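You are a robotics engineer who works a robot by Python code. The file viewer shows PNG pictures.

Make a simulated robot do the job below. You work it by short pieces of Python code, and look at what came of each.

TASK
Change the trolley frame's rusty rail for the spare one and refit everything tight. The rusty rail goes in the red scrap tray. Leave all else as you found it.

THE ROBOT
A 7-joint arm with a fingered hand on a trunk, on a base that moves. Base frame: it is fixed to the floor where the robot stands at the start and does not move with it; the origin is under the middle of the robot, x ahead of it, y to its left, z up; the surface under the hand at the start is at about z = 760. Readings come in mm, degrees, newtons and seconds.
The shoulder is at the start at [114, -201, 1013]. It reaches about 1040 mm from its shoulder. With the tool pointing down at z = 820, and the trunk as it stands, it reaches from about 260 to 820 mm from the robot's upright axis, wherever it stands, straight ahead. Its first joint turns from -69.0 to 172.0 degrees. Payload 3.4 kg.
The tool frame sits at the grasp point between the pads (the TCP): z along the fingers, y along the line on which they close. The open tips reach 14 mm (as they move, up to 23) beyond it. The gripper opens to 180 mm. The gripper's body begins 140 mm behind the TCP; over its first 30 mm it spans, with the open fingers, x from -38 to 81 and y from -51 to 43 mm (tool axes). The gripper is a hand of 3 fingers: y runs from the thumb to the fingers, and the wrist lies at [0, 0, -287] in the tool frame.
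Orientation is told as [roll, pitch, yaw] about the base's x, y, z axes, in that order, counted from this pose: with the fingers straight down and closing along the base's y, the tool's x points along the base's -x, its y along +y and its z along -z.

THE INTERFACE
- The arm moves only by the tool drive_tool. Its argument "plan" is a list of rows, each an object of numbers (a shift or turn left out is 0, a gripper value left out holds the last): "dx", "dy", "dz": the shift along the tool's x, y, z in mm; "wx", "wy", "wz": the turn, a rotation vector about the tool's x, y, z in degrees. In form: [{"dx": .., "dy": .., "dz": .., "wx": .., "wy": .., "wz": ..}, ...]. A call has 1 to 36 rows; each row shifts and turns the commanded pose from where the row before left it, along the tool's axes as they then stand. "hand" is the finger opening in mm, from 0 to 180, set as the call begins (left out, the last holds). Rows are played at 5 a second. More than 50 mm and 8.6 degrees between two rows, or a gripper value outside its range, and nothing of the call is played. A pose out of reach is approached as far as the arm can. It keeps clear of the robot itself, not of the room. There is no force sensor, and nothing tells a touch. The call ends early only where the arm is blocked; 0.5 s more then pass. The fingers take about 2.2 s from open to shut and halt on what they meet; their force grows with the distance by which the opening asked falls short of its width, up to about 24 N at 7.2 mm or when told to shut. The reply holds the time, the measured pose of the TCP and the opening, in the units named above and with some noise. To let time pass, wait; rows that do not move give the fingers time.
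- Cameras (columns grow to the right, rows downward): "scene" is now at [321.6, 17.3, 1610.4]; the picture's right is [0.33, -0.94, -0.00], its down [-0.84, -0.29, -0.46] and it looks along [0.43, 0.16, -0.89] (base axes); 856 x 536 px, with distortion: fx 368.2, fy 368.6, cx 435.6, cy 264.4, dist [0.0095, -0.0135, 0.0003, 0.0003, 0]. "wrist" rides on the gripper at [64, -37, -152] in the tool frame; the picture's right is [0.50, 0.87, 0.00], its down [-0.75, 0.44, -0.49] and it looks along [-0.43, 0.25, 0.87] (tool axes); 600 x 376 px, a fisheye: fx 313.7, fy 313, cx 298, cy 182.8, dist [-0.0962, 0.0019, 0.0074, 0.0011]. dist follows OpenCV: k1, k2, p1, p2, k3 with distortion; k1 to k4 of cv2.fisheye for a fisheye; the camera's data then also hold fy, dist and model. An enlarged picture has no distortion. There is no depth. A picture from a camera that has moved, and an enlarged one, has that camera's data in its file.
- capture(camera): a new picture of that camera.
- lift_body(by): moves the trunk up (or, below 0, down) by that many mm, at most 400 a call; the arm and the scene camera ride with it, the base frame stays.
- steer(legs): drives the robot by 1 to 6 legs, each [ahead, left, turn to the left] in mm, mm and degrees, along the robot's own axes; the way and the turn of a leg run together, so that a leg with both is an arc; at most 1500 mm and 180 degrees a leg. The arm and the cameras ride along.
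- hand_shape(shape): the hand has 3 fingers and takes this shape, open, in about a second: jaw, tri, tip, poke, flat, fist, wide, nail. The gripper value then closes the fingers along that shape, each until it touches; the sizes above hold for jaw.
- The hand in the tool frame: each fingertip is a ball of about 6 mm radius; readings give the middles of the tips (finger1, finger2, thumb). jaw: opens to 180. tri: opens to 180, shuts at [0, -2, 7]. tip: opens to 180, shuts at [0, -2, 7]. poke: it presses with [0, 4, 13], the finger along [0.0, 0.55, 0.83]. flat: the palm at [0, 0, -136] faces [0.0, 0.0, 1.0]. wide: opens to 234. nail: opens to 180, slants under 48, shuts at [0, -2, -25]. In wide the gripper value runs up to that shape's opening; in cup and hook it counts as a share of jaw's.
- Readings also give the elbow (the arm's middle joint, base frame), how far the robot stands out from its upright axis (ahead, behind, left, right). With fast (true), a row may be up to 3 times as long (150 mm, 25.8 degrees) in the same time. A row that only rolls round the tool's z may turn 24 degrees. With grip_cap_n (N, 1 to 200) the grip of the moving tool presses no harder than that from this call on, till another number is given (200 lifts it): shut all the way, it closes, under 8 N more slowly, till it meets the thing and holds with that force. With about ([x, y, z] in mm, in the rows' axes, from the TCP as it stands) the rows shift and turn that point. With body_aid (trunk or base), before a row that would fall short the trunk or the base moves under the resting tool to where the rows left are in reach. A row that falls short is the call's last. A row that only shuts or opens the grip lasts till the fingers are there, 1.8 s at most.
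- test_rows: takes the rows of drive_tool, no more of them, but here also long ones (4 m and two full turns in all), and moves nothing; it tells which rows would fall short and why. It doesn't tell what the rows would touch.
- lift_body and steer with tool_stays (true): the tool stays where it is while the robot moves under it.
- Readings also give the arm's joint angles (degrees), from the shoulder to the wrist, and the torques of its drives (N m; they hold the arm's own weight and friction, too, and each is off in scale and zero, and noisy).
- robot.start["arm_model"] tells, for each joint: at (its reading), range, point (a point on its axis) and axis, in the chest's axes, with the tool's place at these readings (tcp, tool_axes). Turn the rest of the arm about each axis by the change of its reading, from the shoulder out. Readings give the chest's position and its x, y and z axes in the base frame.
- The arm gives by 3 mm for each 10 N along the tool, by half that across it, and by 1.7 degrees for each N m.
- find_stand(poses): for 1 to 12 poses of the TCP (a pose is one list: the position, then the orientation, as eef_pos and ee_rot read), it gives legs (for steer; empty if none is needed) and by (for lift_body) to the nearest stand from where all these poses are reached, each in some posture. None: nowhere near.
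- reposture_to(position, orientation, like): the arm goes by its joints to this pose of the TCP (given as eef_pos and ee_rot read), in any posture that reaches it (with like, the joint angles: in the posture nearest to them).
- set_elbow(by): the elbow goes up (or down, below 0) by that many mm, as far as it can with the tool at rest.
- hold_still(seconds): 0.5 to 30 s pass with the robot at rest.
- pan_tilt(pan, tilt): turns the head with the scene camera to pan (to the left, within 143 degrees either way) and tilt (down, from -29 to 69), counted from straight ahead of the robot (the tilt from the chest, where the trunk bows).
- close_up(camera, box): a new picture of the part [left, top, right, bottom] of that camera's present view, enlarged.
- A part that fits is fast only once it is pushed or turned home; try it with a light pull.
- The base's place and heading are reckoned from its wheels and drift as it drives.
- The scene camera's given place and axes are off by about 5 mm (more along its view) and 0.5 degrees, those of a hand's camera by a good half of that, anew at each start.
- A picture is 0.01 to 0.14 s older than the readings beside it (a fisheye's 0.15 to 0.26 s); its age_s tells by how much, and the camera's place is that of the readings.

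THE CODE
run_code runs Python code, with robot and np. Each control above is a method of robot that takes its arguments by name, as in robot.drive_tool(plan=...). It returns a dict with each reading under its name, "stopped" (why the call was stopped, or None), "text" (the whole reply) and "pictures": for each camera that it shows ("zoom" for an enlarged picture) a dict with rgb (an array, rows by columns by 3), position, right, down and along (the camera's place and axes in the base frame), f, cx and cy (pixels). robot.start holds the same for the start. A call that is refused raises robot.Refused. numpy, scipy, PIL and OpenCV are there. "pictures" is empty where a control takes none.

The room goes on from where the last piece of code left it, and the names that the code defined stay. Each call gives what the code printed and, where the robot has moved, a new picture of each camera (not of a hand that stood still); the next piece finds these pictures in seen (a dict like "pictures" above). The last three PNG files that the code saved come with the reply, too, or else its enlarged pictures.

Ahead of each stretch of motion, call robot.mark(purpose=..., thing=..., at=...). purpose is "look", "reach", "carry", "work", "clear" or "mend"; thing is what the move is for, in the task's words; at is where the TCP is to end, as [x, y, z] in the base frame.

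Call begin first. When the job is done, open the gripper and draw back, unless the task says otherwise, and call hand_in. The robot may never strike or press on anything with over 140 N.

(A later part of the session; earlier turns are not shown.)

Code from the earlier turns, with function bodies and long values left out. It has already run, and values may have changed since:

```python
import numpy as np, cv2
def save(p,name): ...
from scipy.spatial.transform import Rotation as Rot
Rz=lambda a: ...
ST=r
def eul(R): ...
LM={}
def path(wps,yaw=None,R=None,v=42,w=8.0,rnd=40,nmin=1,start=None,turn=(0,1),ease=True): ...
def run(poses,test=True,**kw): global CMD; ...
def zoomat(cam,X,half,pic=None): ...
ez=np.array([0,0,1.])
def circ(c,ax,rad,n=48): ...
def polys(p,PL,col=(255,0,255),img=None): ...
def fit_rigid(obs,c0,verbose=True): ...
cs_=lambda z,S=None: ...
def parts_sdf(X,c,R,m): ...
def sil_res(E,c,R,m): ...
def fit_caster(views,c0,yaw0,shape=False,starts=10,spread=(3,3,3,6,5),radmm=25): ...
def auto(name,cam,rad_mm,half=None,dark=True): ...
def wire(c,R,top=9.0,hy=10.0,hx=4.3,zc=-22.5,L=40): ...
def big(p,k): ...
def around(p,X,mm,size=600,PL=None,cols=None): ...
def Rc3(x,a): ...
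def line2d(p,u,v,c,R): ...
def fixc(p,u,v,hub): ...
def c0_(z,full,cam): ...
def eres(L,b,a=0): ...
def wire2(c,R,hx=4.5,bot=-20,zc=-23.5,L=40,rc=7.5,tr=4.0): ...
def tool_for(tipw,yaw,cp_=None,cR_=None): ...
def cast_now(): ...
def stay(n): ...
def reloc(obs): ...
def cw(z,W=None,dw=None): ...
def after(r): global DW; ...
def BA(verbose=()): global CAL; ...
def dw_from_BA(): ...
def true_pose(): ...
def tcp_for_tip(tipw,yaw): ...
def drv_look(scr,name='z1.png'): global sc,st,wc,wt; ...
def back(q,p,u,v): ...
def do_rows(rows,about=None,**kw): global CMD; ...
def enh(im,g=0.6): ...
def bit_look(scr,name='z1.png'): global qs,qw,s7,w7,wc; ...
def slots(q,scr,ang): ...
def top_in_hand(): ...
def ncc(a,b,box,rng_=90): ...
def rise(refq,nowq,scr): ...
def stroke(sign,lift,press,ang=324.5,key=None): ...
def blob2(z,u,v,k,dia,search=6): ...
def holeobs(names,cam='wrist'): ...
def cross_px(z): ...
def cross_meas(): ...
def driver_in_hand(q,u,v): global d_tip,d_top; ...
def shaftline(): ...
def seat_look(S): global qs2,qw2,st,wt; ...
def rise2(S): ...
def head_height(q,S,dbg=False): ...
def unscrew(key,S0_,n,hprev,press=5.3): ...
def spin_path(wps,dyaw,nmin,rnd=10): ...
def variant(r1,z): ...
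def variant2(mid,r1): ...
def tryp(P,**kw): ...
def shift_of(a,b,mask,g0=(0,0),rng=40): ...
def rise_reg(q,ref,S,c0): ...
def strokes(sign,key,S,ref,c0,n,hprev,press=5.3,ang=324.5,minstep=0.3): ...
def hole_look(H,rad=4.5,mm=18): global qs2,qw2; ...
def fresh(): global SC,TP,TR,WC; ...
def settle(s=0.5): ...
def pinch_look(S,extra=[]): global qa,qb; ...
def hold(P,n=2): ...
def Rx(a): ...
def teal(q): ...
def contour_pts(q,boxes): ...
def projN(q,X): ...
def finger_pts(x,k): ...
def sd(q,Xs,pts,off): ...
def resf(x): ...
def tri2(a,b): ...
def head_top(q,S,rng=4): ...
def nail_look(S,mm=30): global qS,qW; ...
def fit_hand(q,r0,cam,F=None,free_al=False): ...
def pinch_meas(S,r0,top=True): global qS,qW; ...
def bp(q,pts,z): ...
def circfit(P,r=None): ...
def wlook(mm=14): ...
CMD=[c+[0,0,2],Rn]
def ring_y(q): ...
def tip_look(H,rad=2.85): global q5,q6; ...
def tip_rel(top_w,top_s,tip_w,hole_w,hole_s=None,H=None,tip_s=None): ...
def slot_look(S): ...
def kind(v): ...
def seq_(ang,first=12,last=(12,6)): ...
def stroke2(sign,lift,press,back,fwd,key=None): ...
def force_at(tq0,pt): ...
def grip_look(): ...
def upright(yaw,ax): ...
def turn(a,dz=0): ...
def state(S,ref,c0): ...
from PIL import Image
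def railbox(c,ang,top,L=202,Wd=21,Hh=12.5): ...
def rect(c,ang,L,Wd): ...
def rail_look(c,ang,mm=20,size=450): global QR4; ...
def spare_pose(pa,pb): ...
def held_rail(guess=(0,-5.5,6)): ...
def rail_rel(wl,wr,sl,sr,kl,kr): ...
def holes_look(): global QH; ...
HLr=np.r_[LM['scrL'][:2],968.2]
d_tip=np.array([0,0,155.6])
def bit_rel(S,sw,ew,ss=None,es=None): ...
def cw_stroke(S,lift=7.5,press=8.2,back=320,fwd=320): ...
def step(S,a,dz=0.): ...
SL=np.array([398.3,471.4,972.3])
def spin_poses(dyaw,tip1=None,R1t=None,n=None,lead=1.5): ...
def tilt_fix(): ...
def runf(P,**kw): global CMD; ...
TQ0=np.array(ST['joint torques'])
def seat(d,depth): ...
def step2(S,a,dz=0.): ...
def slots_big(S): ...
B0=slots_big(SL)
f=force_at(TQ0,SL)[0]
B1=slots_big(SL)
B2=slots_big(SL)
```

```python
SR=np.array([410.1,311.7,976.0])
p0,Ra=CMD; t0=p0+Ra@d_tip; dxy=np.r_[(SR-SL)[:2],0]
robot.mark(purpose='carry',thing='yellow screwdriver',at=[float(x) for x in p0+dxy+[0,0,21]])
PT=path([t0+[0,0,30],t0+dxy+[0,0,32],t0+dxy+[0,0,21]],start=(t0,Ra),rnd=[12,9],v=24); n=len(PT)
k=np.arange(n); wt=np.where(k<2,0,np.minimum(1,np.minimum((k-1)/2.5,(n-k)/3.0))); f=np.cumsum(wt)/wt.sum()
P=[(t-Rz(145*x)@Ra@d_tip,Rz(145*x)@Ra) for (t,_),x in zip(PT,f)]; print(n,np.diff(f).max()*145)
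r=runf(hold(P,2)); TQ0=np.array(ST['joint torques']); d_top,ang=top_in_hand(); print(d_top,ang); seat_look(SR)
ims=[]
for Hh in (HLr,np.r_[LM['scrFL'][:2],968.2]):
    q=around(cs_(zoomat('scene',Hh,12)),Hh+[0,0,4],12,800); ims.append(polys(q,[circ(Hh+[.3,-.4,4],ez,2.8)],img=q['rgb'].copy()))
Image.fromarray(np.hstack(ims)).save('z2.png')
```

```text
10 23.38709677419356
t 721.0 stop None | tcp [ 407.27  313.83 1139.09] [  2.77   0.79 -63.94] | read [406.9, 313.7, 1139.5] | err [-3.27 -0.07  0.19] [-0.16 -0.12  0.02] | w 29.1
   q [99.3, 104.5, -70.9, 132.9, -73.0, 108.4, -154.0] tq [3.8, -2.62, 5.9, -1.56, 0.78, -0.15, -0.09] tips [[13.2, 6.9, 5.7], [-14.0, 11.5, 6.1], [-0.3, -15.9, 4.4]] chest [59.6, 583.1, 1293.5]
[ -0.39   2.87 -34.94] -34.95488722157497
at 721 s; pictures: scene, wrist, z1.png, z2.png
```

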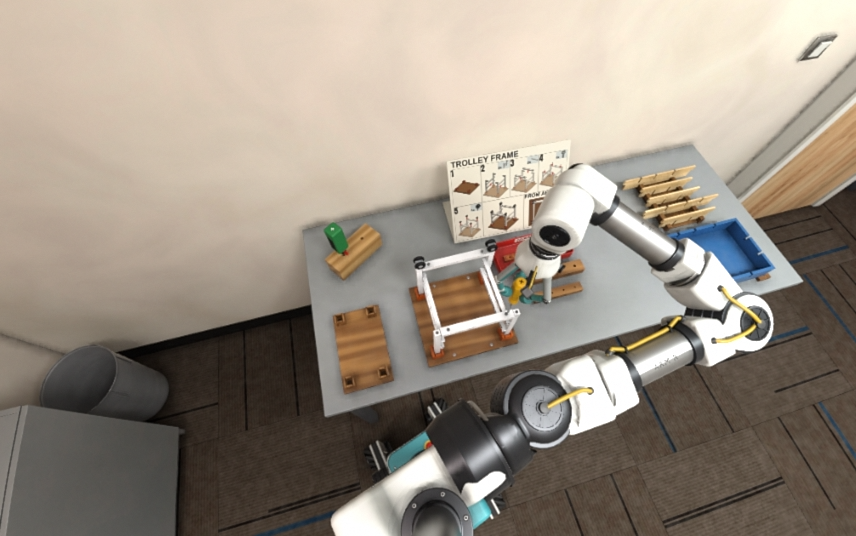

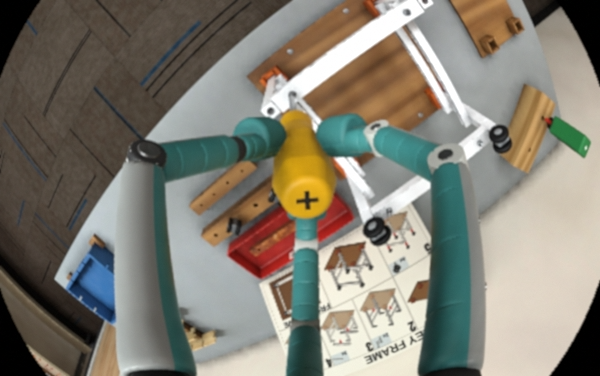

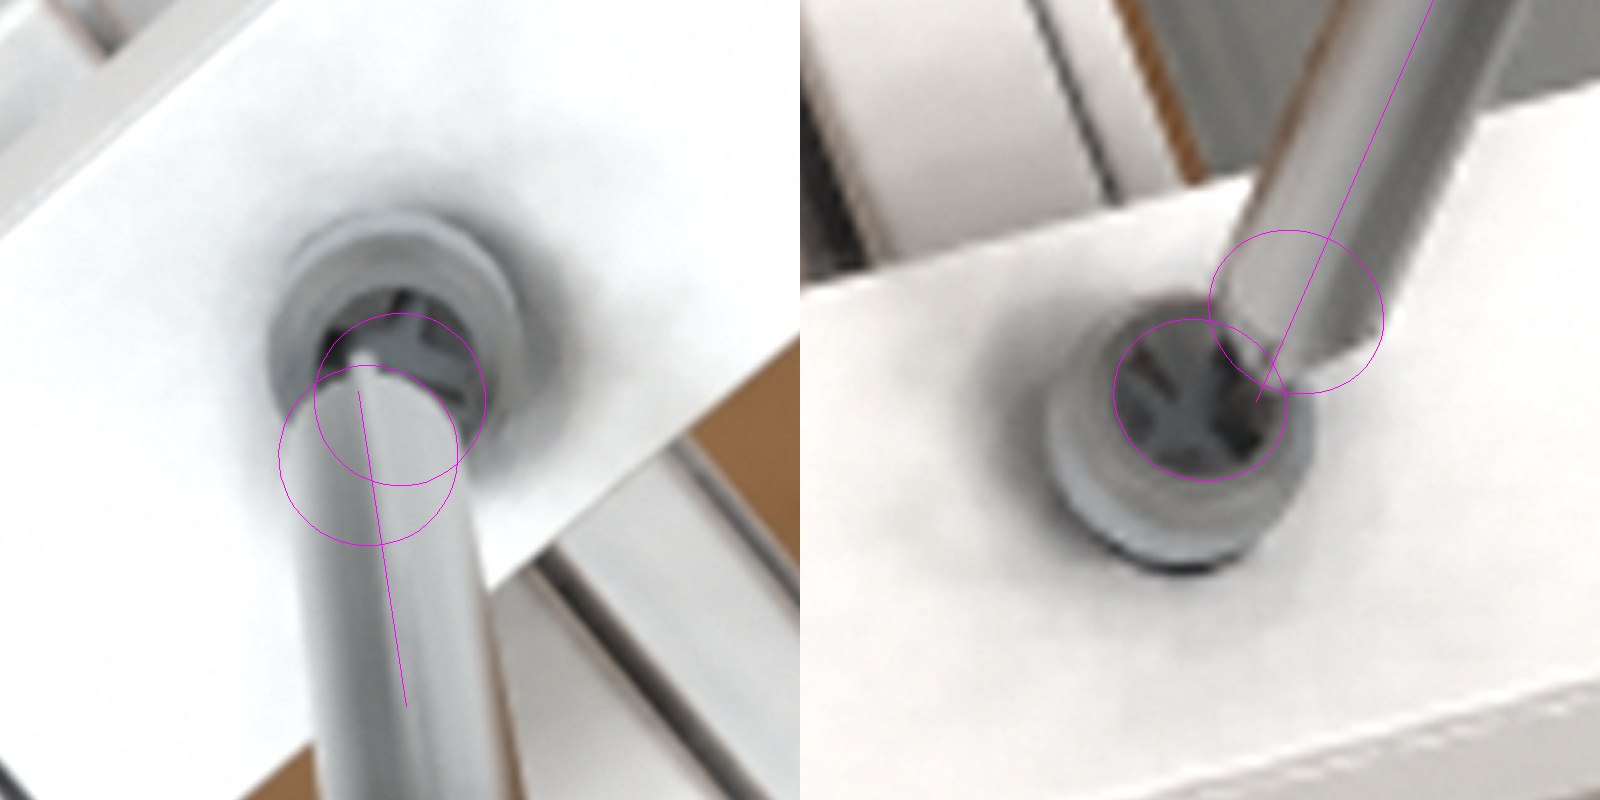

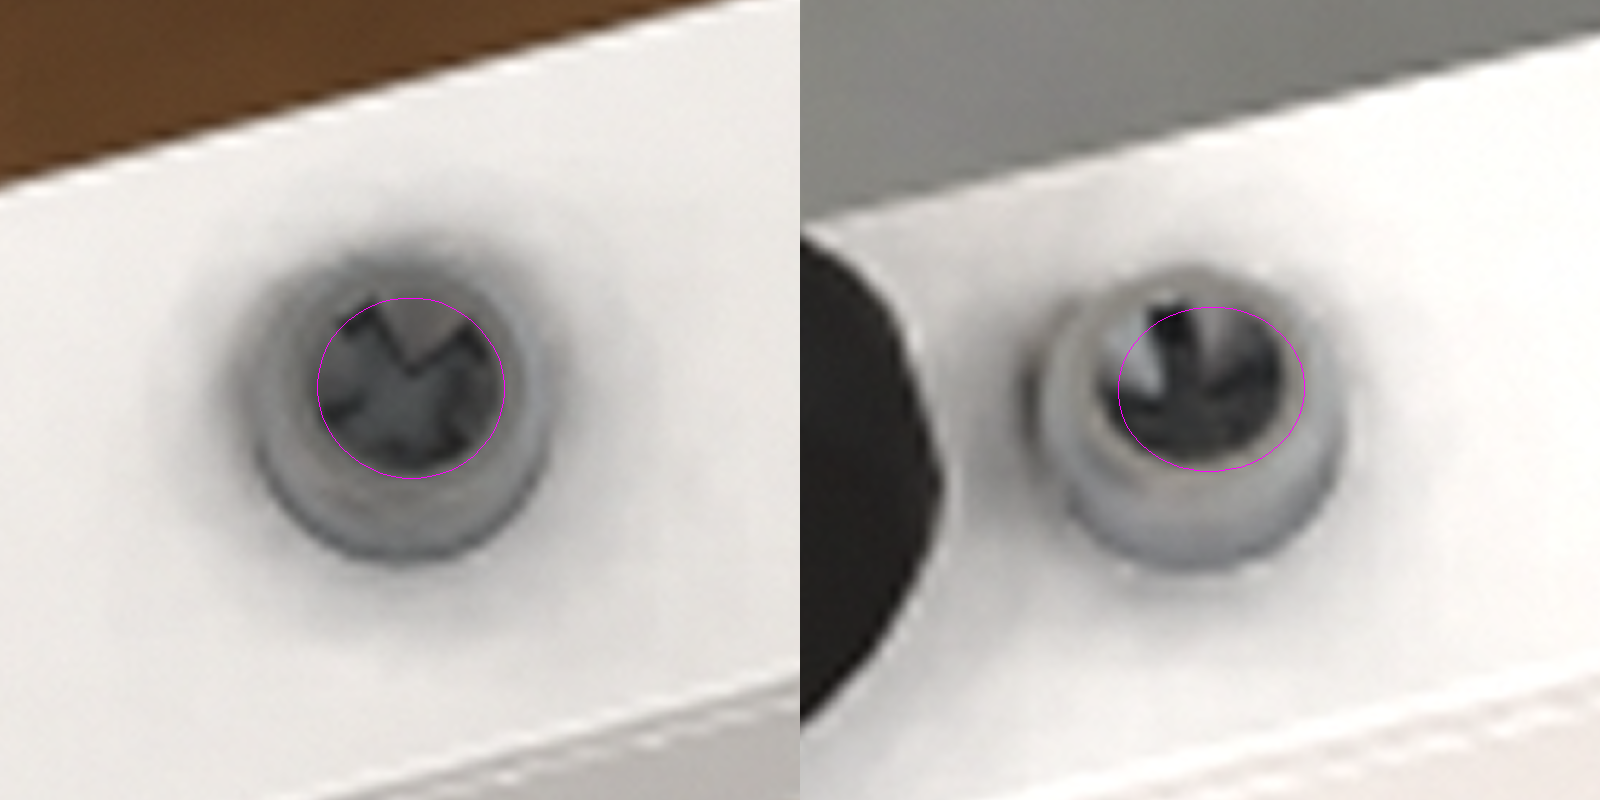

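```python
seat_look(SR)
d=bit_rel(SR,(396,366),(372,457),(398,398),(505,285))
print(d,d_top,d_tip)
```

```text
top [ -0.44   2.91 -34.84] tip [ -4.35  -8.21 156.16]
wrist: tip-screw [-1.42 -0.68  6.68] screw-S [-1.04  0.56  0.  ]
scene: tip-screw [-1.78 -0.77  6.66] screw-S [0.1  0.11 0.  ]
tri [-1.46 -0.81  6.07]
[-1.42 -0.68  6.68] [ -0.44   2.91 -34.84] [ -4.35  -8.21 156.16]
at 721 s; pictures: z1.png
```

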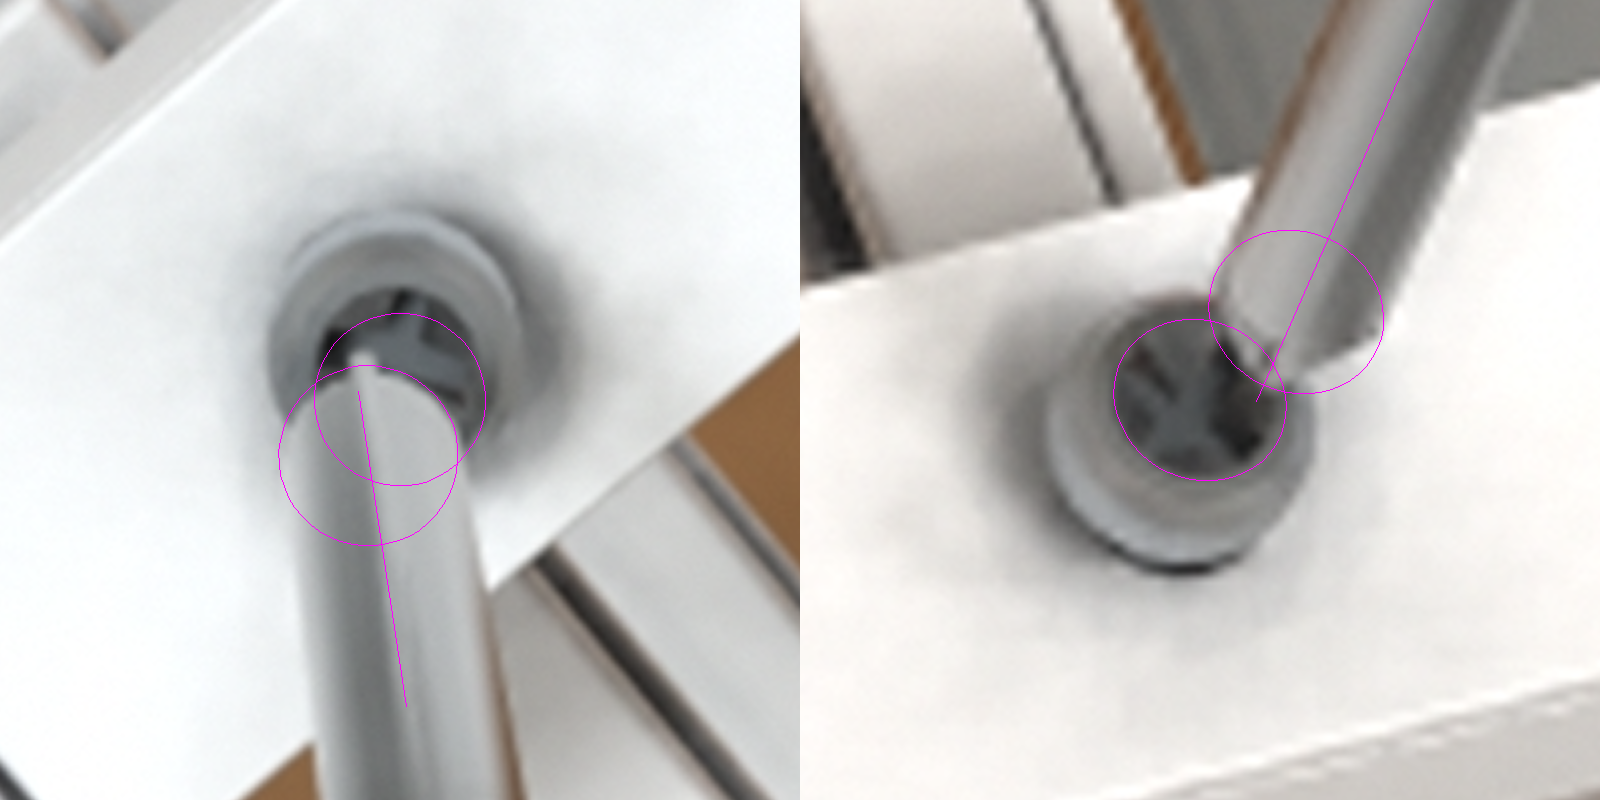

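```python
d=np.array([-1.55,-0.75,6.4])
p0,Ra=CMD; t0=p0+Ra@d_tip; Rn=Ra@Rot.from_rotvec(tilt_fix()).as_matrix(); t1=t0+[-d[0],-d[1],-4.4]
print(np.degrees(tilt_fix()))
robot.mark(purpose='reach',thing='right rail screw with the screwdriver',at=[float(x) for x in t1-Rn@d_tip])
r=run(hold(path([t1-Rn@d_tip],R=Rn,nmin=3,ease=False),2))
seat_look(SR); print(force_at(TQ0,SR)[0])
```

```text
[-0.4   0.26  0.01]
t 722.0 stop None | tcp [ 409.56  314.89 1134.57] [  2.98   1.24 -64.04] | read [408.3, 313.1, 1134.7] | err [-1.86  1.37  0.07] [-0.36  0.07 -0.1 ] | w 29.1
   q [99.0, 105.2, -71.7, 133.0, -73.5, 107.2, -154.7] tq [4.03, -1.56, 5.85, -1.59, 0.89, -0.26, -0.11] tips [[13.2, 6.9, 5.7], [-14.0, 11.5, 6.1], [-0.3, -15.9, 4.4]] chest [59.7, 583.2, 1293.5]
[-0.06  0.33  0.06]
at 722 s; pictures: scene, wrist, z1.png
```

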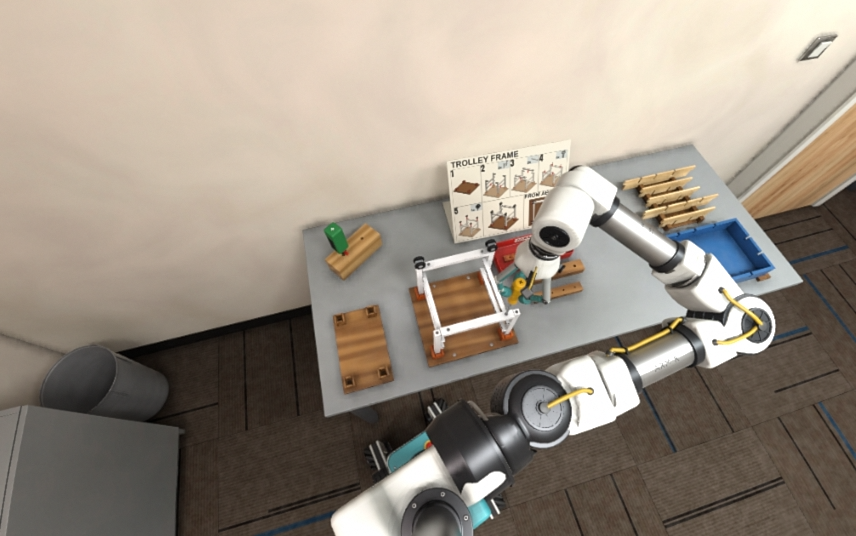

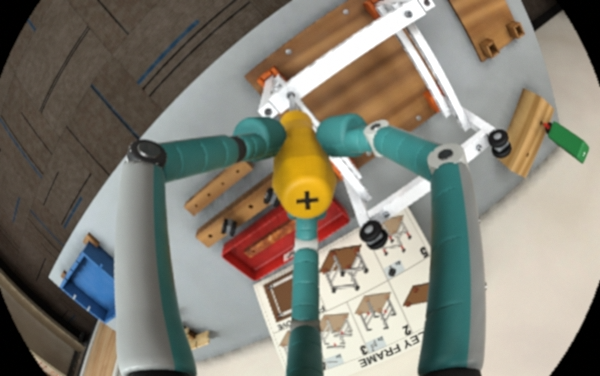

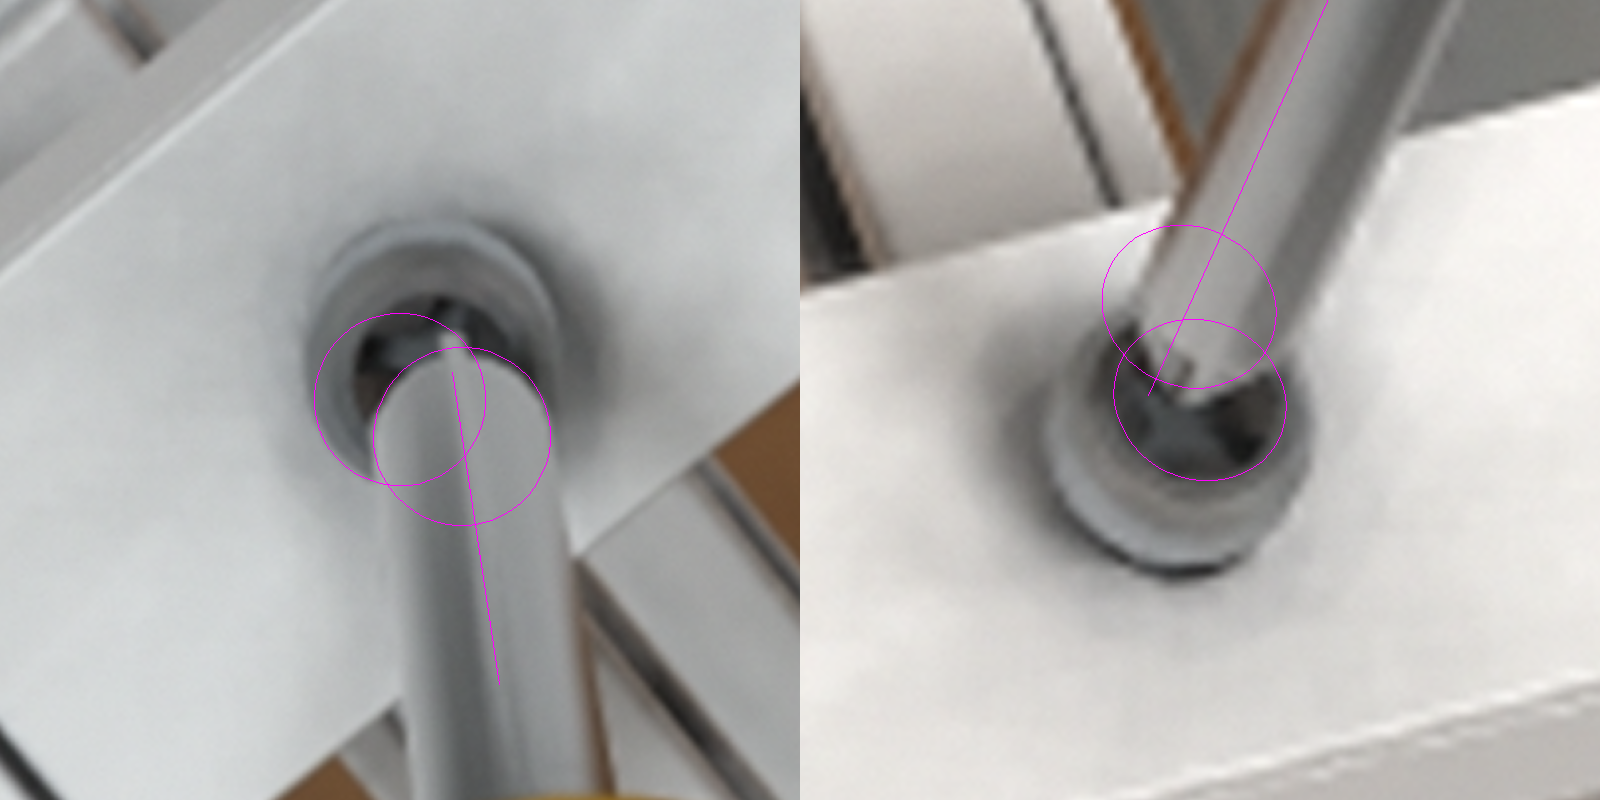

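```python
d=bit_rel(SR,(438,374),(463,436),(396,402),(412,322))
```

```text
top [ -0.47   2.92 -34.8 ] tip [ -4.33  -8.21 156.2 ]
wrist: tip-screw [-0.23  0.72  2.1 ] screw-S [0.01 1.58 0.  ]
scene: tip-screw [-0.84  1.49  2.09] screw-S [-0.06  0.16  0.  ]
tri [ 0.87  0.13 -3.05]
at 722 s; pictures: 2309_zoom.png
```

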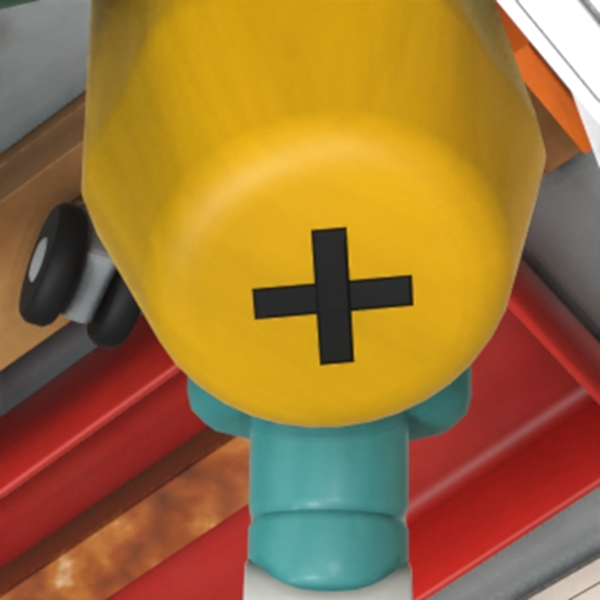

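```python
robot.mark(purpose='work',thing='seat the screwdriver in the right rail screw',at=[float(x) for x in CMD[0]+[0,-0.8,-9]])
r=seat(np.array([-0.1,0.8,1.9]),7.3)
print(force_at(TQ0,SR)[0],top_in_hand()); seat_look(SR)
```

```text
t 723.7 stop None | tcp [ 408.27  312.17 1128.3 ] [  3.15   1.35 -64.02] | read [406.2, 313.3, 1128.3] | err [-3.22 -0.59  3.  ] [-0.18  0.19 -0.08] | w 29.2
   q [98.5, 106.3, -72.4, 133.4, -74.3, 106.1, -155.7] tq [1.79, -1.28, 3.64, -1.16, 0.26, -0.1, -0.13] tips [[14.3, 7.4, 4.7], [-12.9, 12.1, 6.7], [-0.3, -15.9, 4.4]] chest [59.7, 582.4, 1292.8]
[ 0.18  0.12 -8.56] (array([ -0.17,   2.69, -35.37]), -35.9415498502724)
at 724 s; pictures: scene, wrist, z1.png
```

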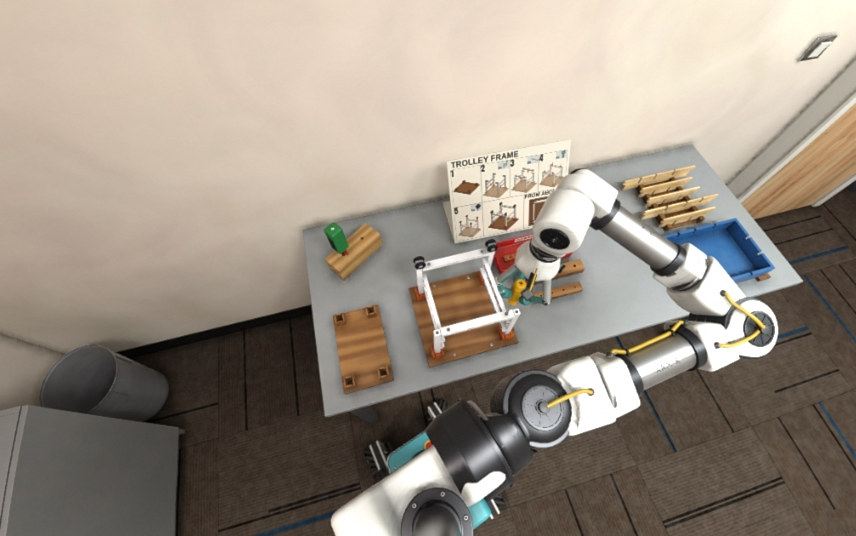

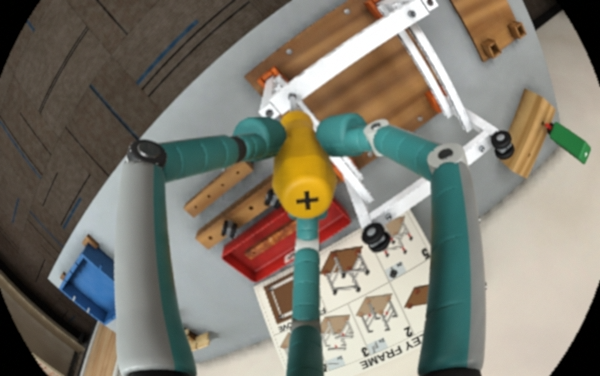

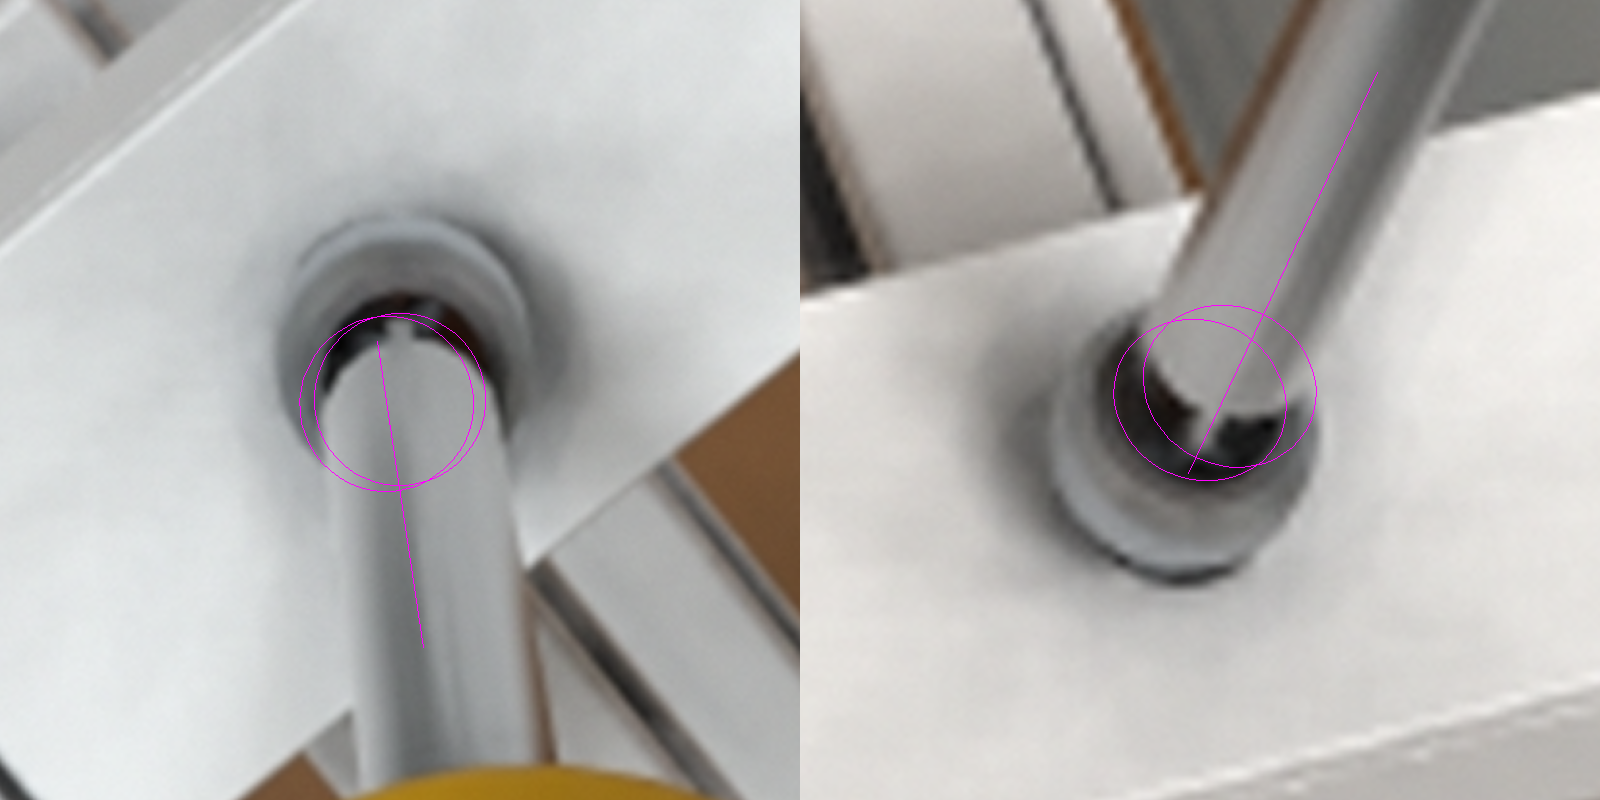

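```python
def stroke(S,a=322,dz=0.8):
    t0=CMD[0]+CMD[1]@d_tip; r=runf(hold(spin_poses(-a,t0+[0,0,-dz],lead=1.2),1))
    print('   >> F',force_at(TQ0,S)[0],'hand',top_in_hand(),'tq7',ST['joint torques'][6]); return r
Sa=slots_big(SR)
robot.mark(purpose='work',thing='drive the right rail screw in',at=[float(x) for x in CMD[0]])
r=stroke(SR)
seat_look(SR); Sb=slots_big(SR)
save(np.vstack([np.array(Image.fromarray(x).resize((1200,600))) for x in (Sa,Sb)]),'z2.png')
```

```text
t 727.4 stop None | tcp [ 408.58  312.03 1127.66] [  3.35   1.06 -25.97] | read [407.0, 311.4, 1128.8] | err [-2.77  0.22  3.15] [ 0.01 -0.1  -0.03] | w 29.2
   q [80.6, 109.2, -59.9, 132.0, -71.7, 99.9, 162.7] tq [1.04, 3.49, 4.24, -0.61, 0.24, -0.17, -0.08] tips [[12.8, 7.0, 5.3], [-14.4, 11.7, 5.9], [-0.3, -15.9, 4.4]] chest [59.9, 584.2, 1293.8]
   >> F [ 0.16 -0.1  -6.78] hand (array([ -0.85,   3.27, -35.31]), -35.80703467670615) tq7 -0.08
at 727 s; pictures: scene, wrist, z1.png, z2.png
```

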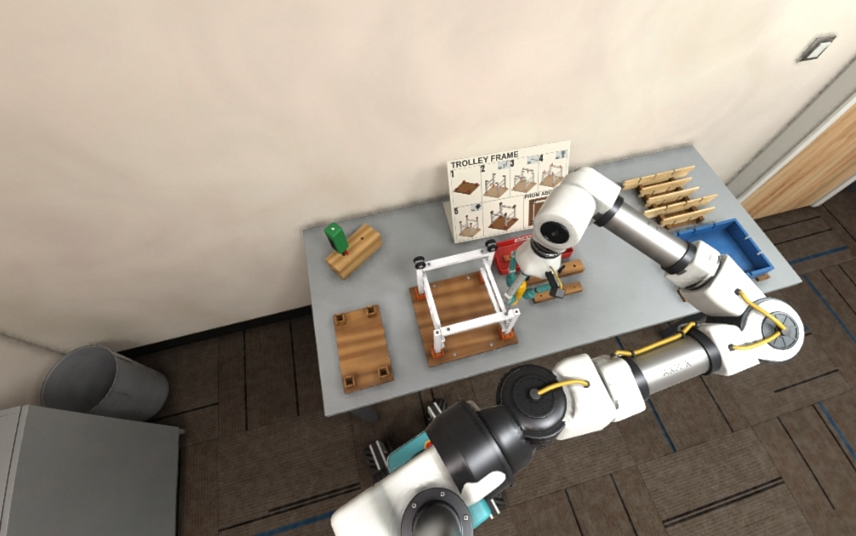

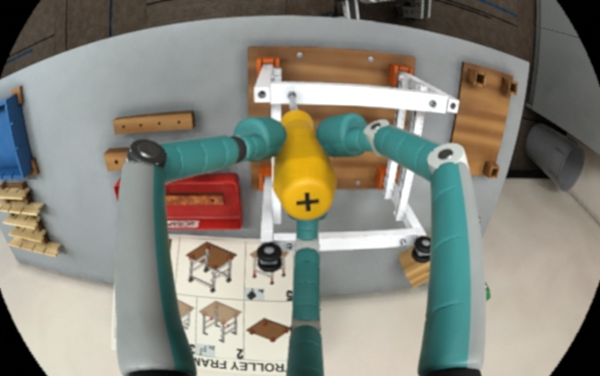

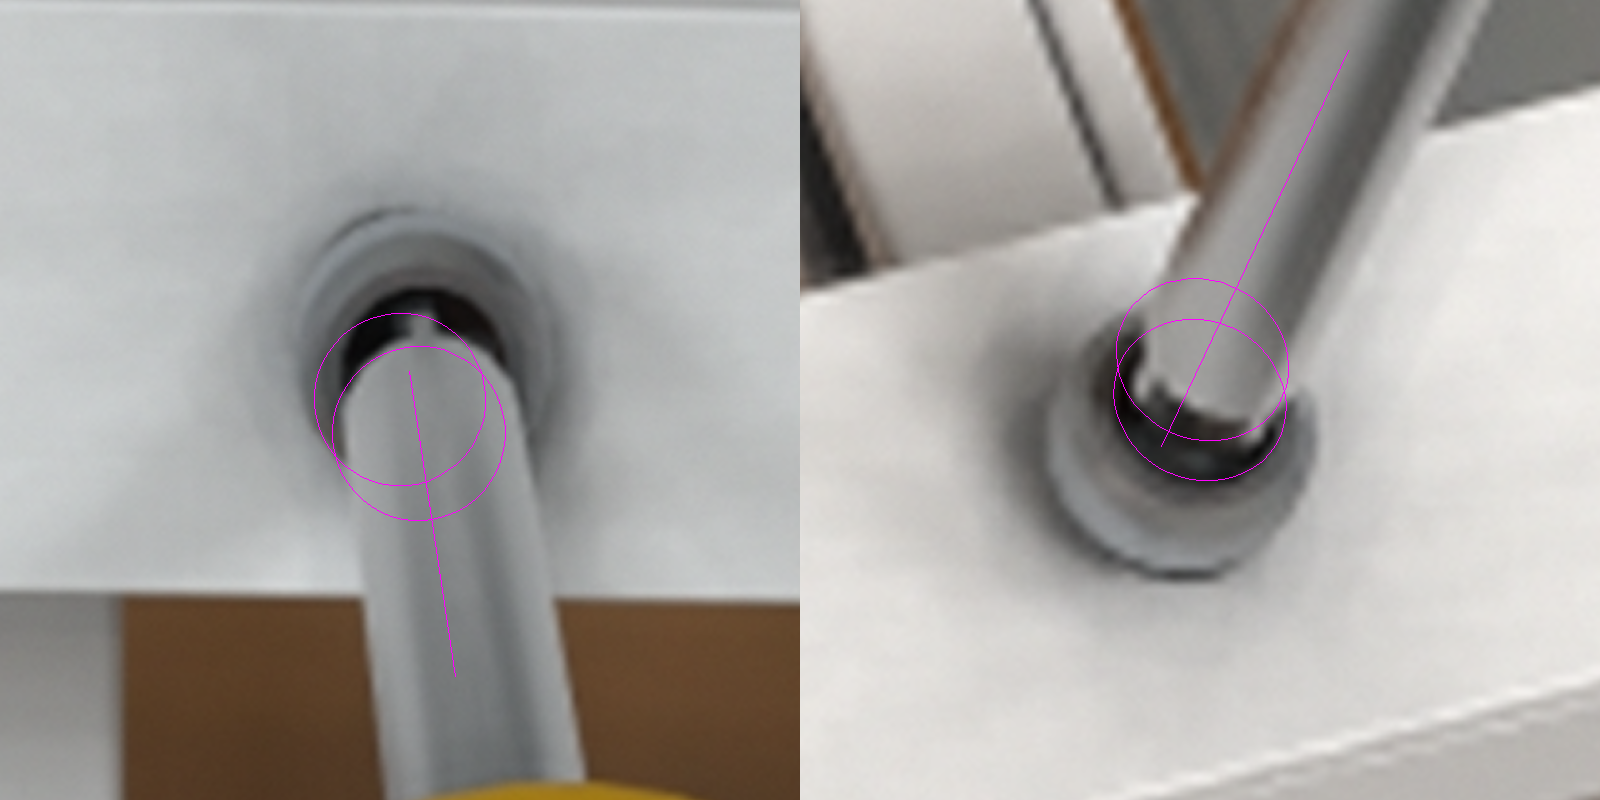

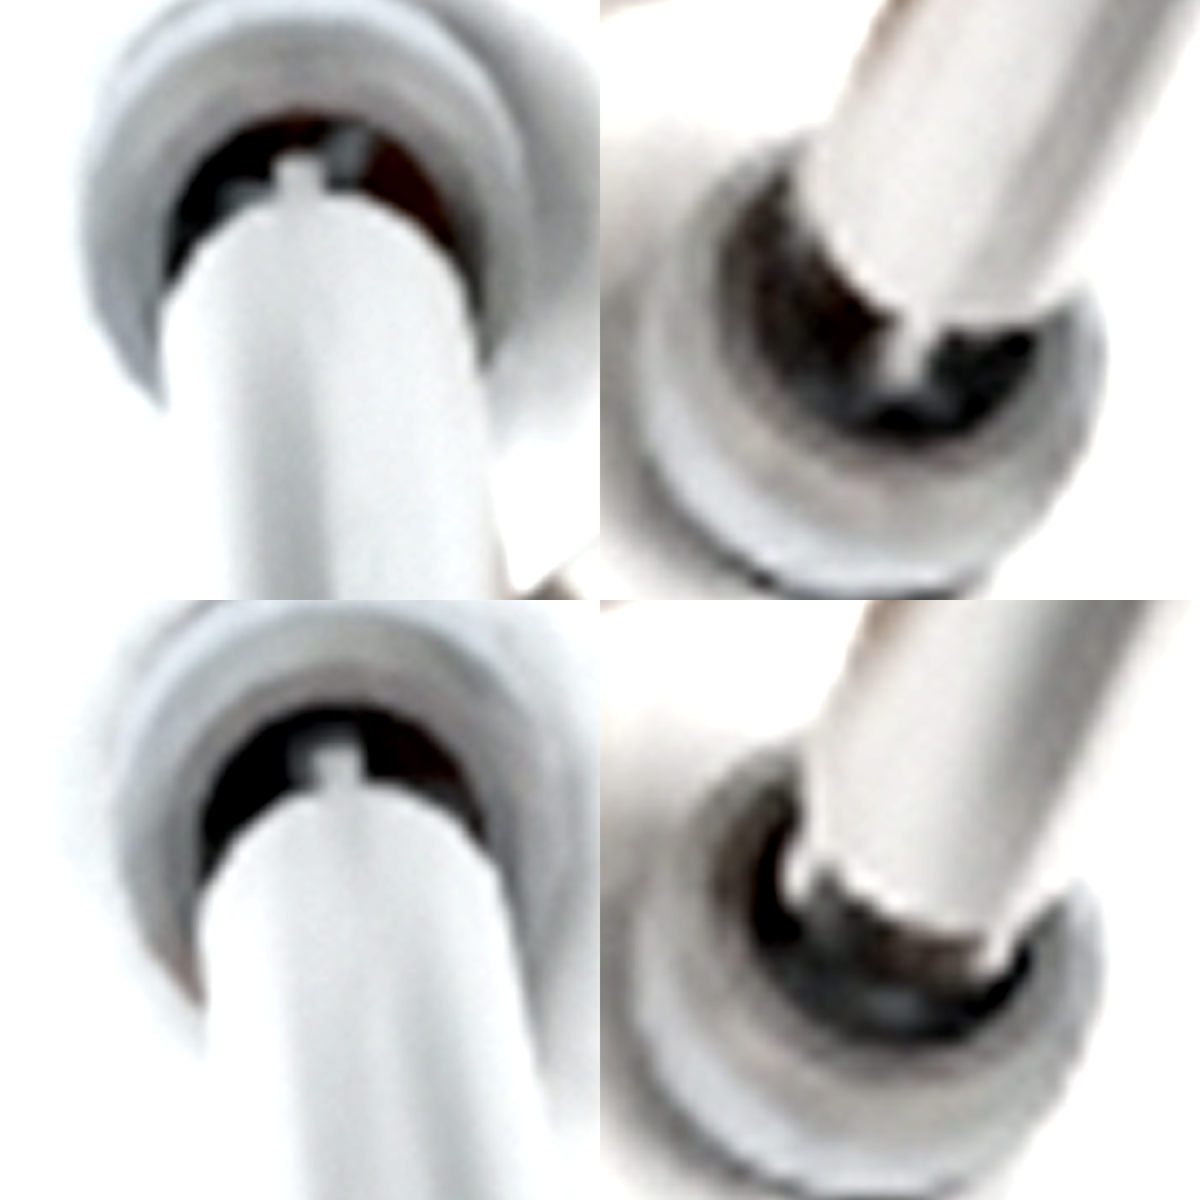

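```python
def windback(S,lift=4.8,a=322):
    global TQ0
    p0,Ra=CMD; P=path([p0+[0,0,lift]],nmin=2,ease=False); keep=[CMD[0].copy(),CMD[1].copy()]
    CMD[0]=P[-1][0].copy(); P2=spin_poses(a); CMD[0]=keep[0]
    r=runf(hold(P+[P[-1]]+P2,2)); seat_look(S); print('   >> F',force_at(TQ0,S)[0]); return r
robot.mark(purpose='work',thing='wind the screwdriver back on the right rail screw',at=[float(x) for x in CMD[0]+[0,0,4.8]])
r=windback(SR)
save(np.array(Image.fromarray(slots_big(SR)).resize((1200,600))),'z2.png')
```

```text
t 731.8 stop None | tcp [ 407.85  310.98 1127.95] [  3.14   1.19 -63.94] | read [407.3, 310.2, 1128.2] | err [-3.63 -1.77 -1.36] [-0.2   0.04  0.  ] | w 29.0
   q [96.5, 106.7, -70.8, 133.5, -74.2, 105.4, -156.0] tq [4.08, -1.68, 5.7, -1.73, 0.84, -0.07, -0.09] tips [[12.8, 7.0, 5.3], [-14.4, 11.7, 5.9], [-0.3, -15.9, 4.4]] chest [60.3, 583.0, 1294.5]
   >> F [-0.21 -0.1   0.13]
at 732 s; pictures: scene, wrist, z1.png, z2.png
```

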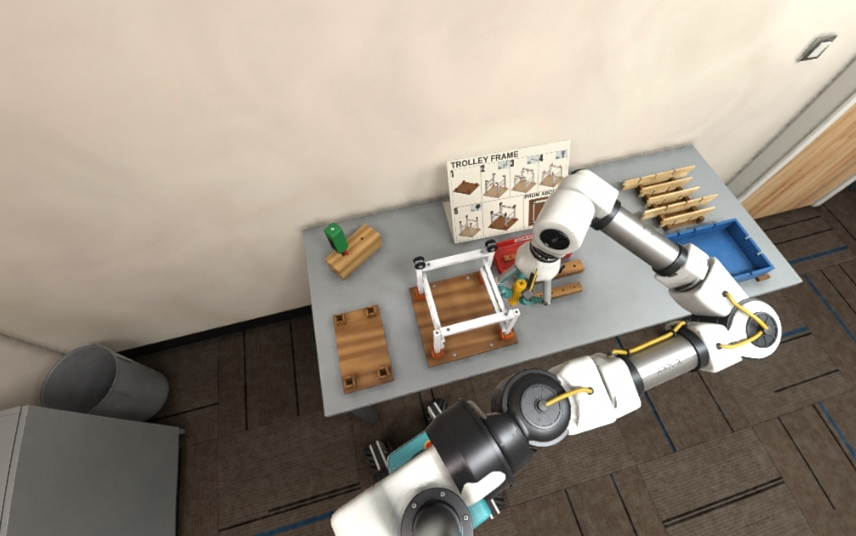

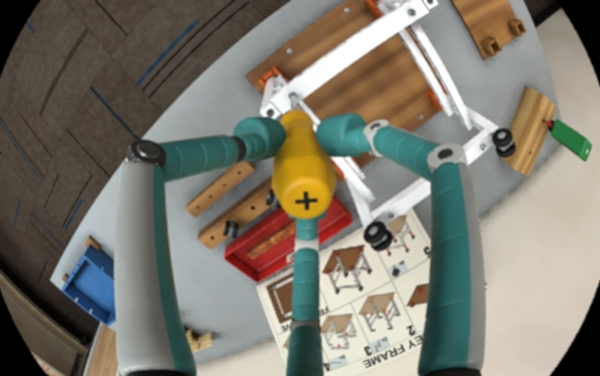

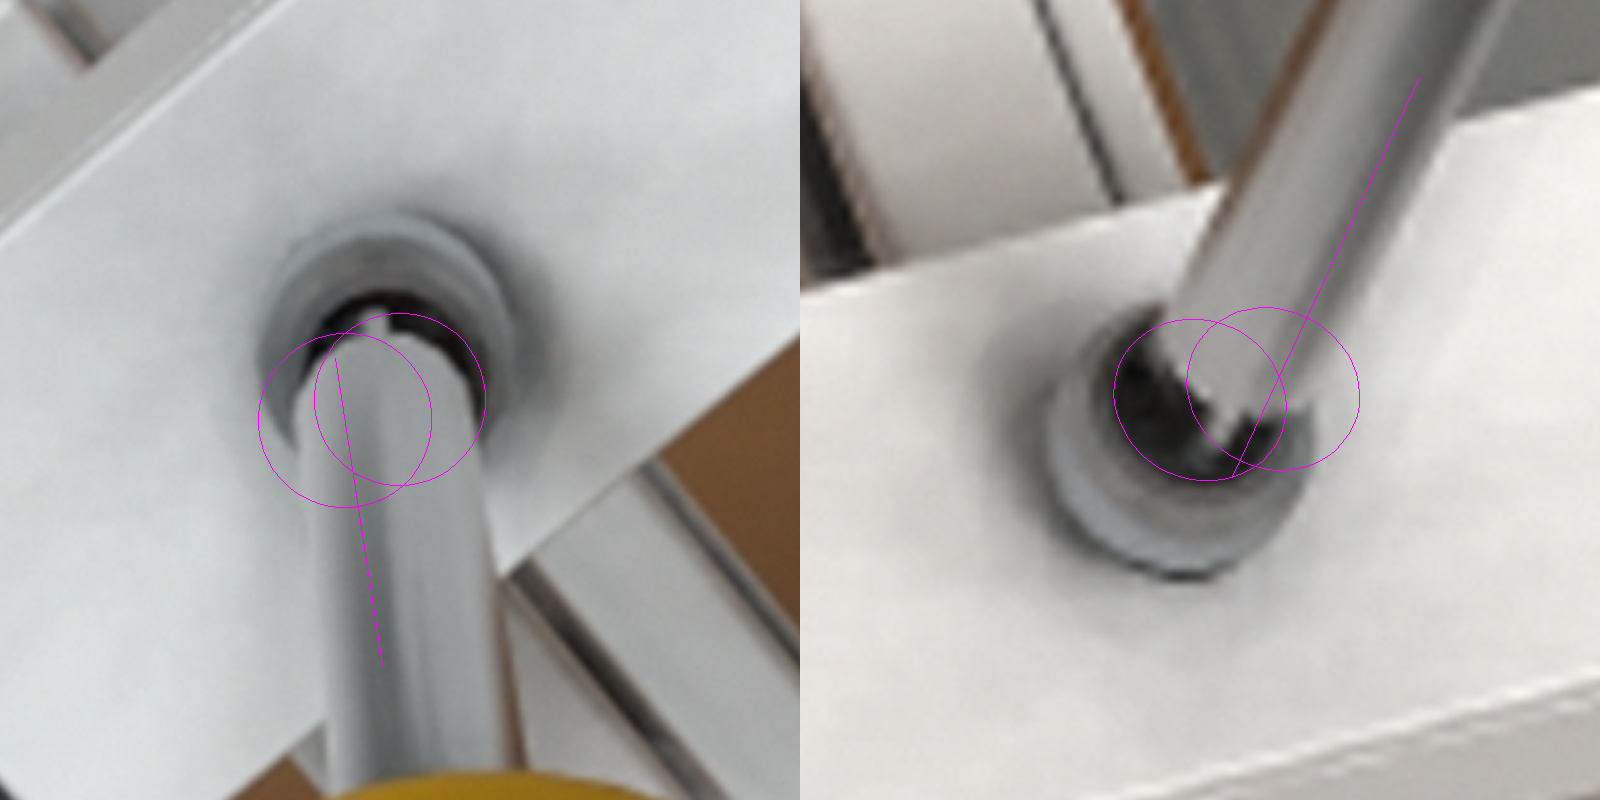

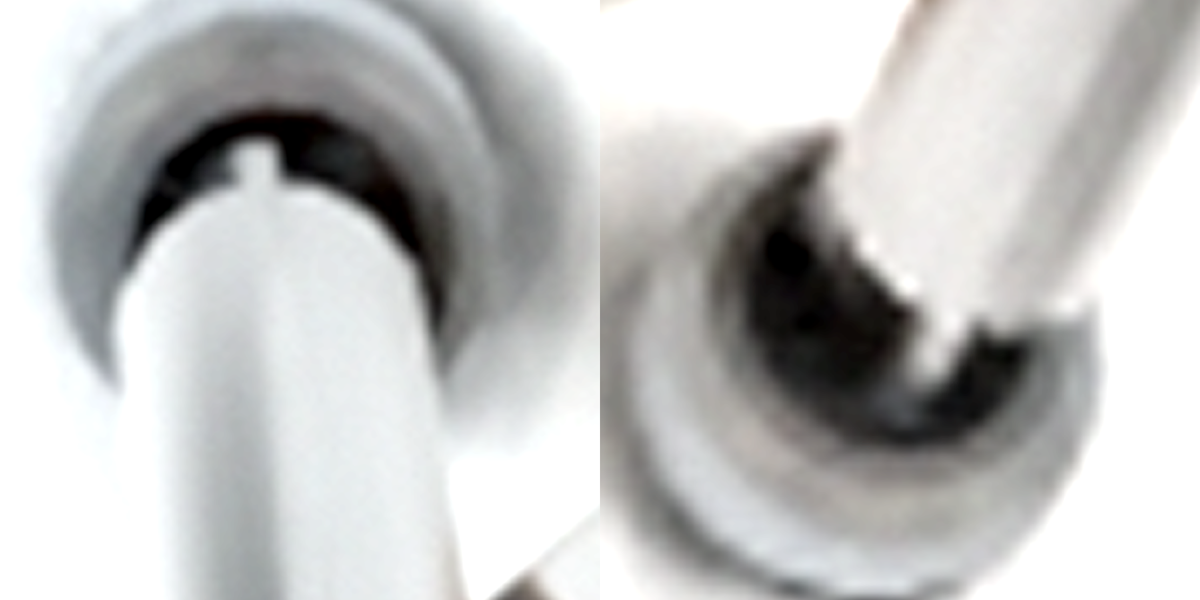

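```python
d=bit_rel(SR,(391,372),(386,420),(397,403),(440,335))
print(np.degrees(tilt_fix()),CMD[0],CMD[0]+CMD[1]@d_tip)
```

```text
top [ -0.8    2.61 -34.97] tip [ -3.5   -6.97 156.03]
wrist: tip-screw [ 0.27 -0.54 -4.26] screw-S [-0.99  0.29  0.  ]
scene: tip-screw [ 0.72 -0.94 -4.28] screw-S [-0.07  0.18  0.  ]
tri [-0.38 -0.14 -1.18]
[ 0.47 -0.34 -0.01] [ 411.49  312.75 1129.31] [413.55 313.36 973.1 ]
at 732 s; pictures: 2339_zoom.png
```

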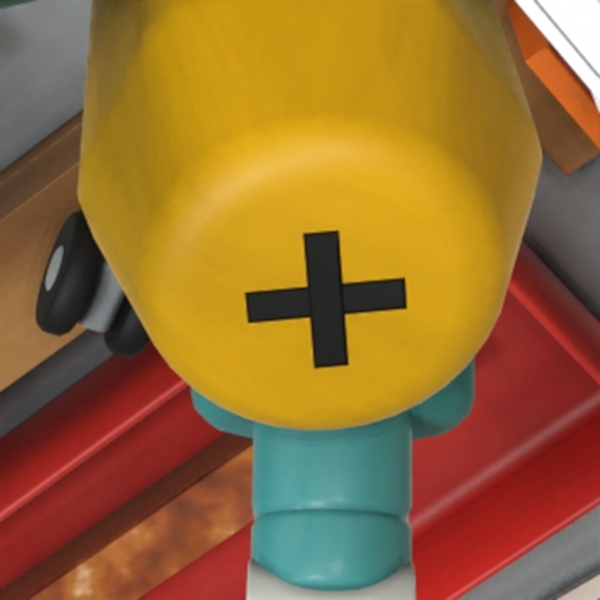

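```python
d_tip=np.array([-4.05,-7.8,156.1])
def press_stroke(S,down=5.0,a=322,dz=0.8,dxy=(0,0)):
    p0,Ra=CMD; P=path([p0+[dxy[0],dxy[1],-down]],nmin=3,ease=False); keep=CMD[0].copy()
    CMD[0]=P[-1][0].copy(); t0=CMD[0]+CMD[1]@d_tip; P2=spin_poses(-a,t0+[0,0,-dz],lead=1.2); CMD[0]=keep
    r=runf(hold(P+[P[-1]]+P2,1)); print('   >> F',force_at(TQ0,S)[0],'hand',top_in_hand(),'tq7',ST['joint torques'][6]); return r
robot.mark(purpose='work',thing='drive the right rail screw in',at=[float(x) for x in CMD[0]+[0,0,-6]])
r=press_stroke(SR,5.2,dxy=(-0.2,0.3))
seat_look(SR); save(np.array(Image.fromarray(slots_big(SR)).resize((1200,600))),'z2.png')
```

```text
t 736.3 stop None | tcp [ 408.67  313.35 1125.65] [  3.42   0.94 -26.06] | read [407.7, 311.3, 1127.0] | err [-2.8   1.31  2.34] [ 0.09 -0.21 -0.11] | w 29.0
   q [78.0, 109.8, -58.1, 132.1, -71.6, 98.7, 162.4] tq [0.81, 4.09, 3.81, -0.27, 0.17, -0.13, -0.03] tips [[12.8, 7.0, 5.3], [-14.4, 11.7, 5.9], [-0.3, -15.9, 4.4]] chest [59.6, 584.1, 1293.9]
   >> F [ 0.06 -0.14 -8.17] hand (array([ -0.83,   3.63, -35.62]), -35.781129505814334) tq7 -0.03
at 736 s; pictures: scene, wrist, z1.png, z2.png
```

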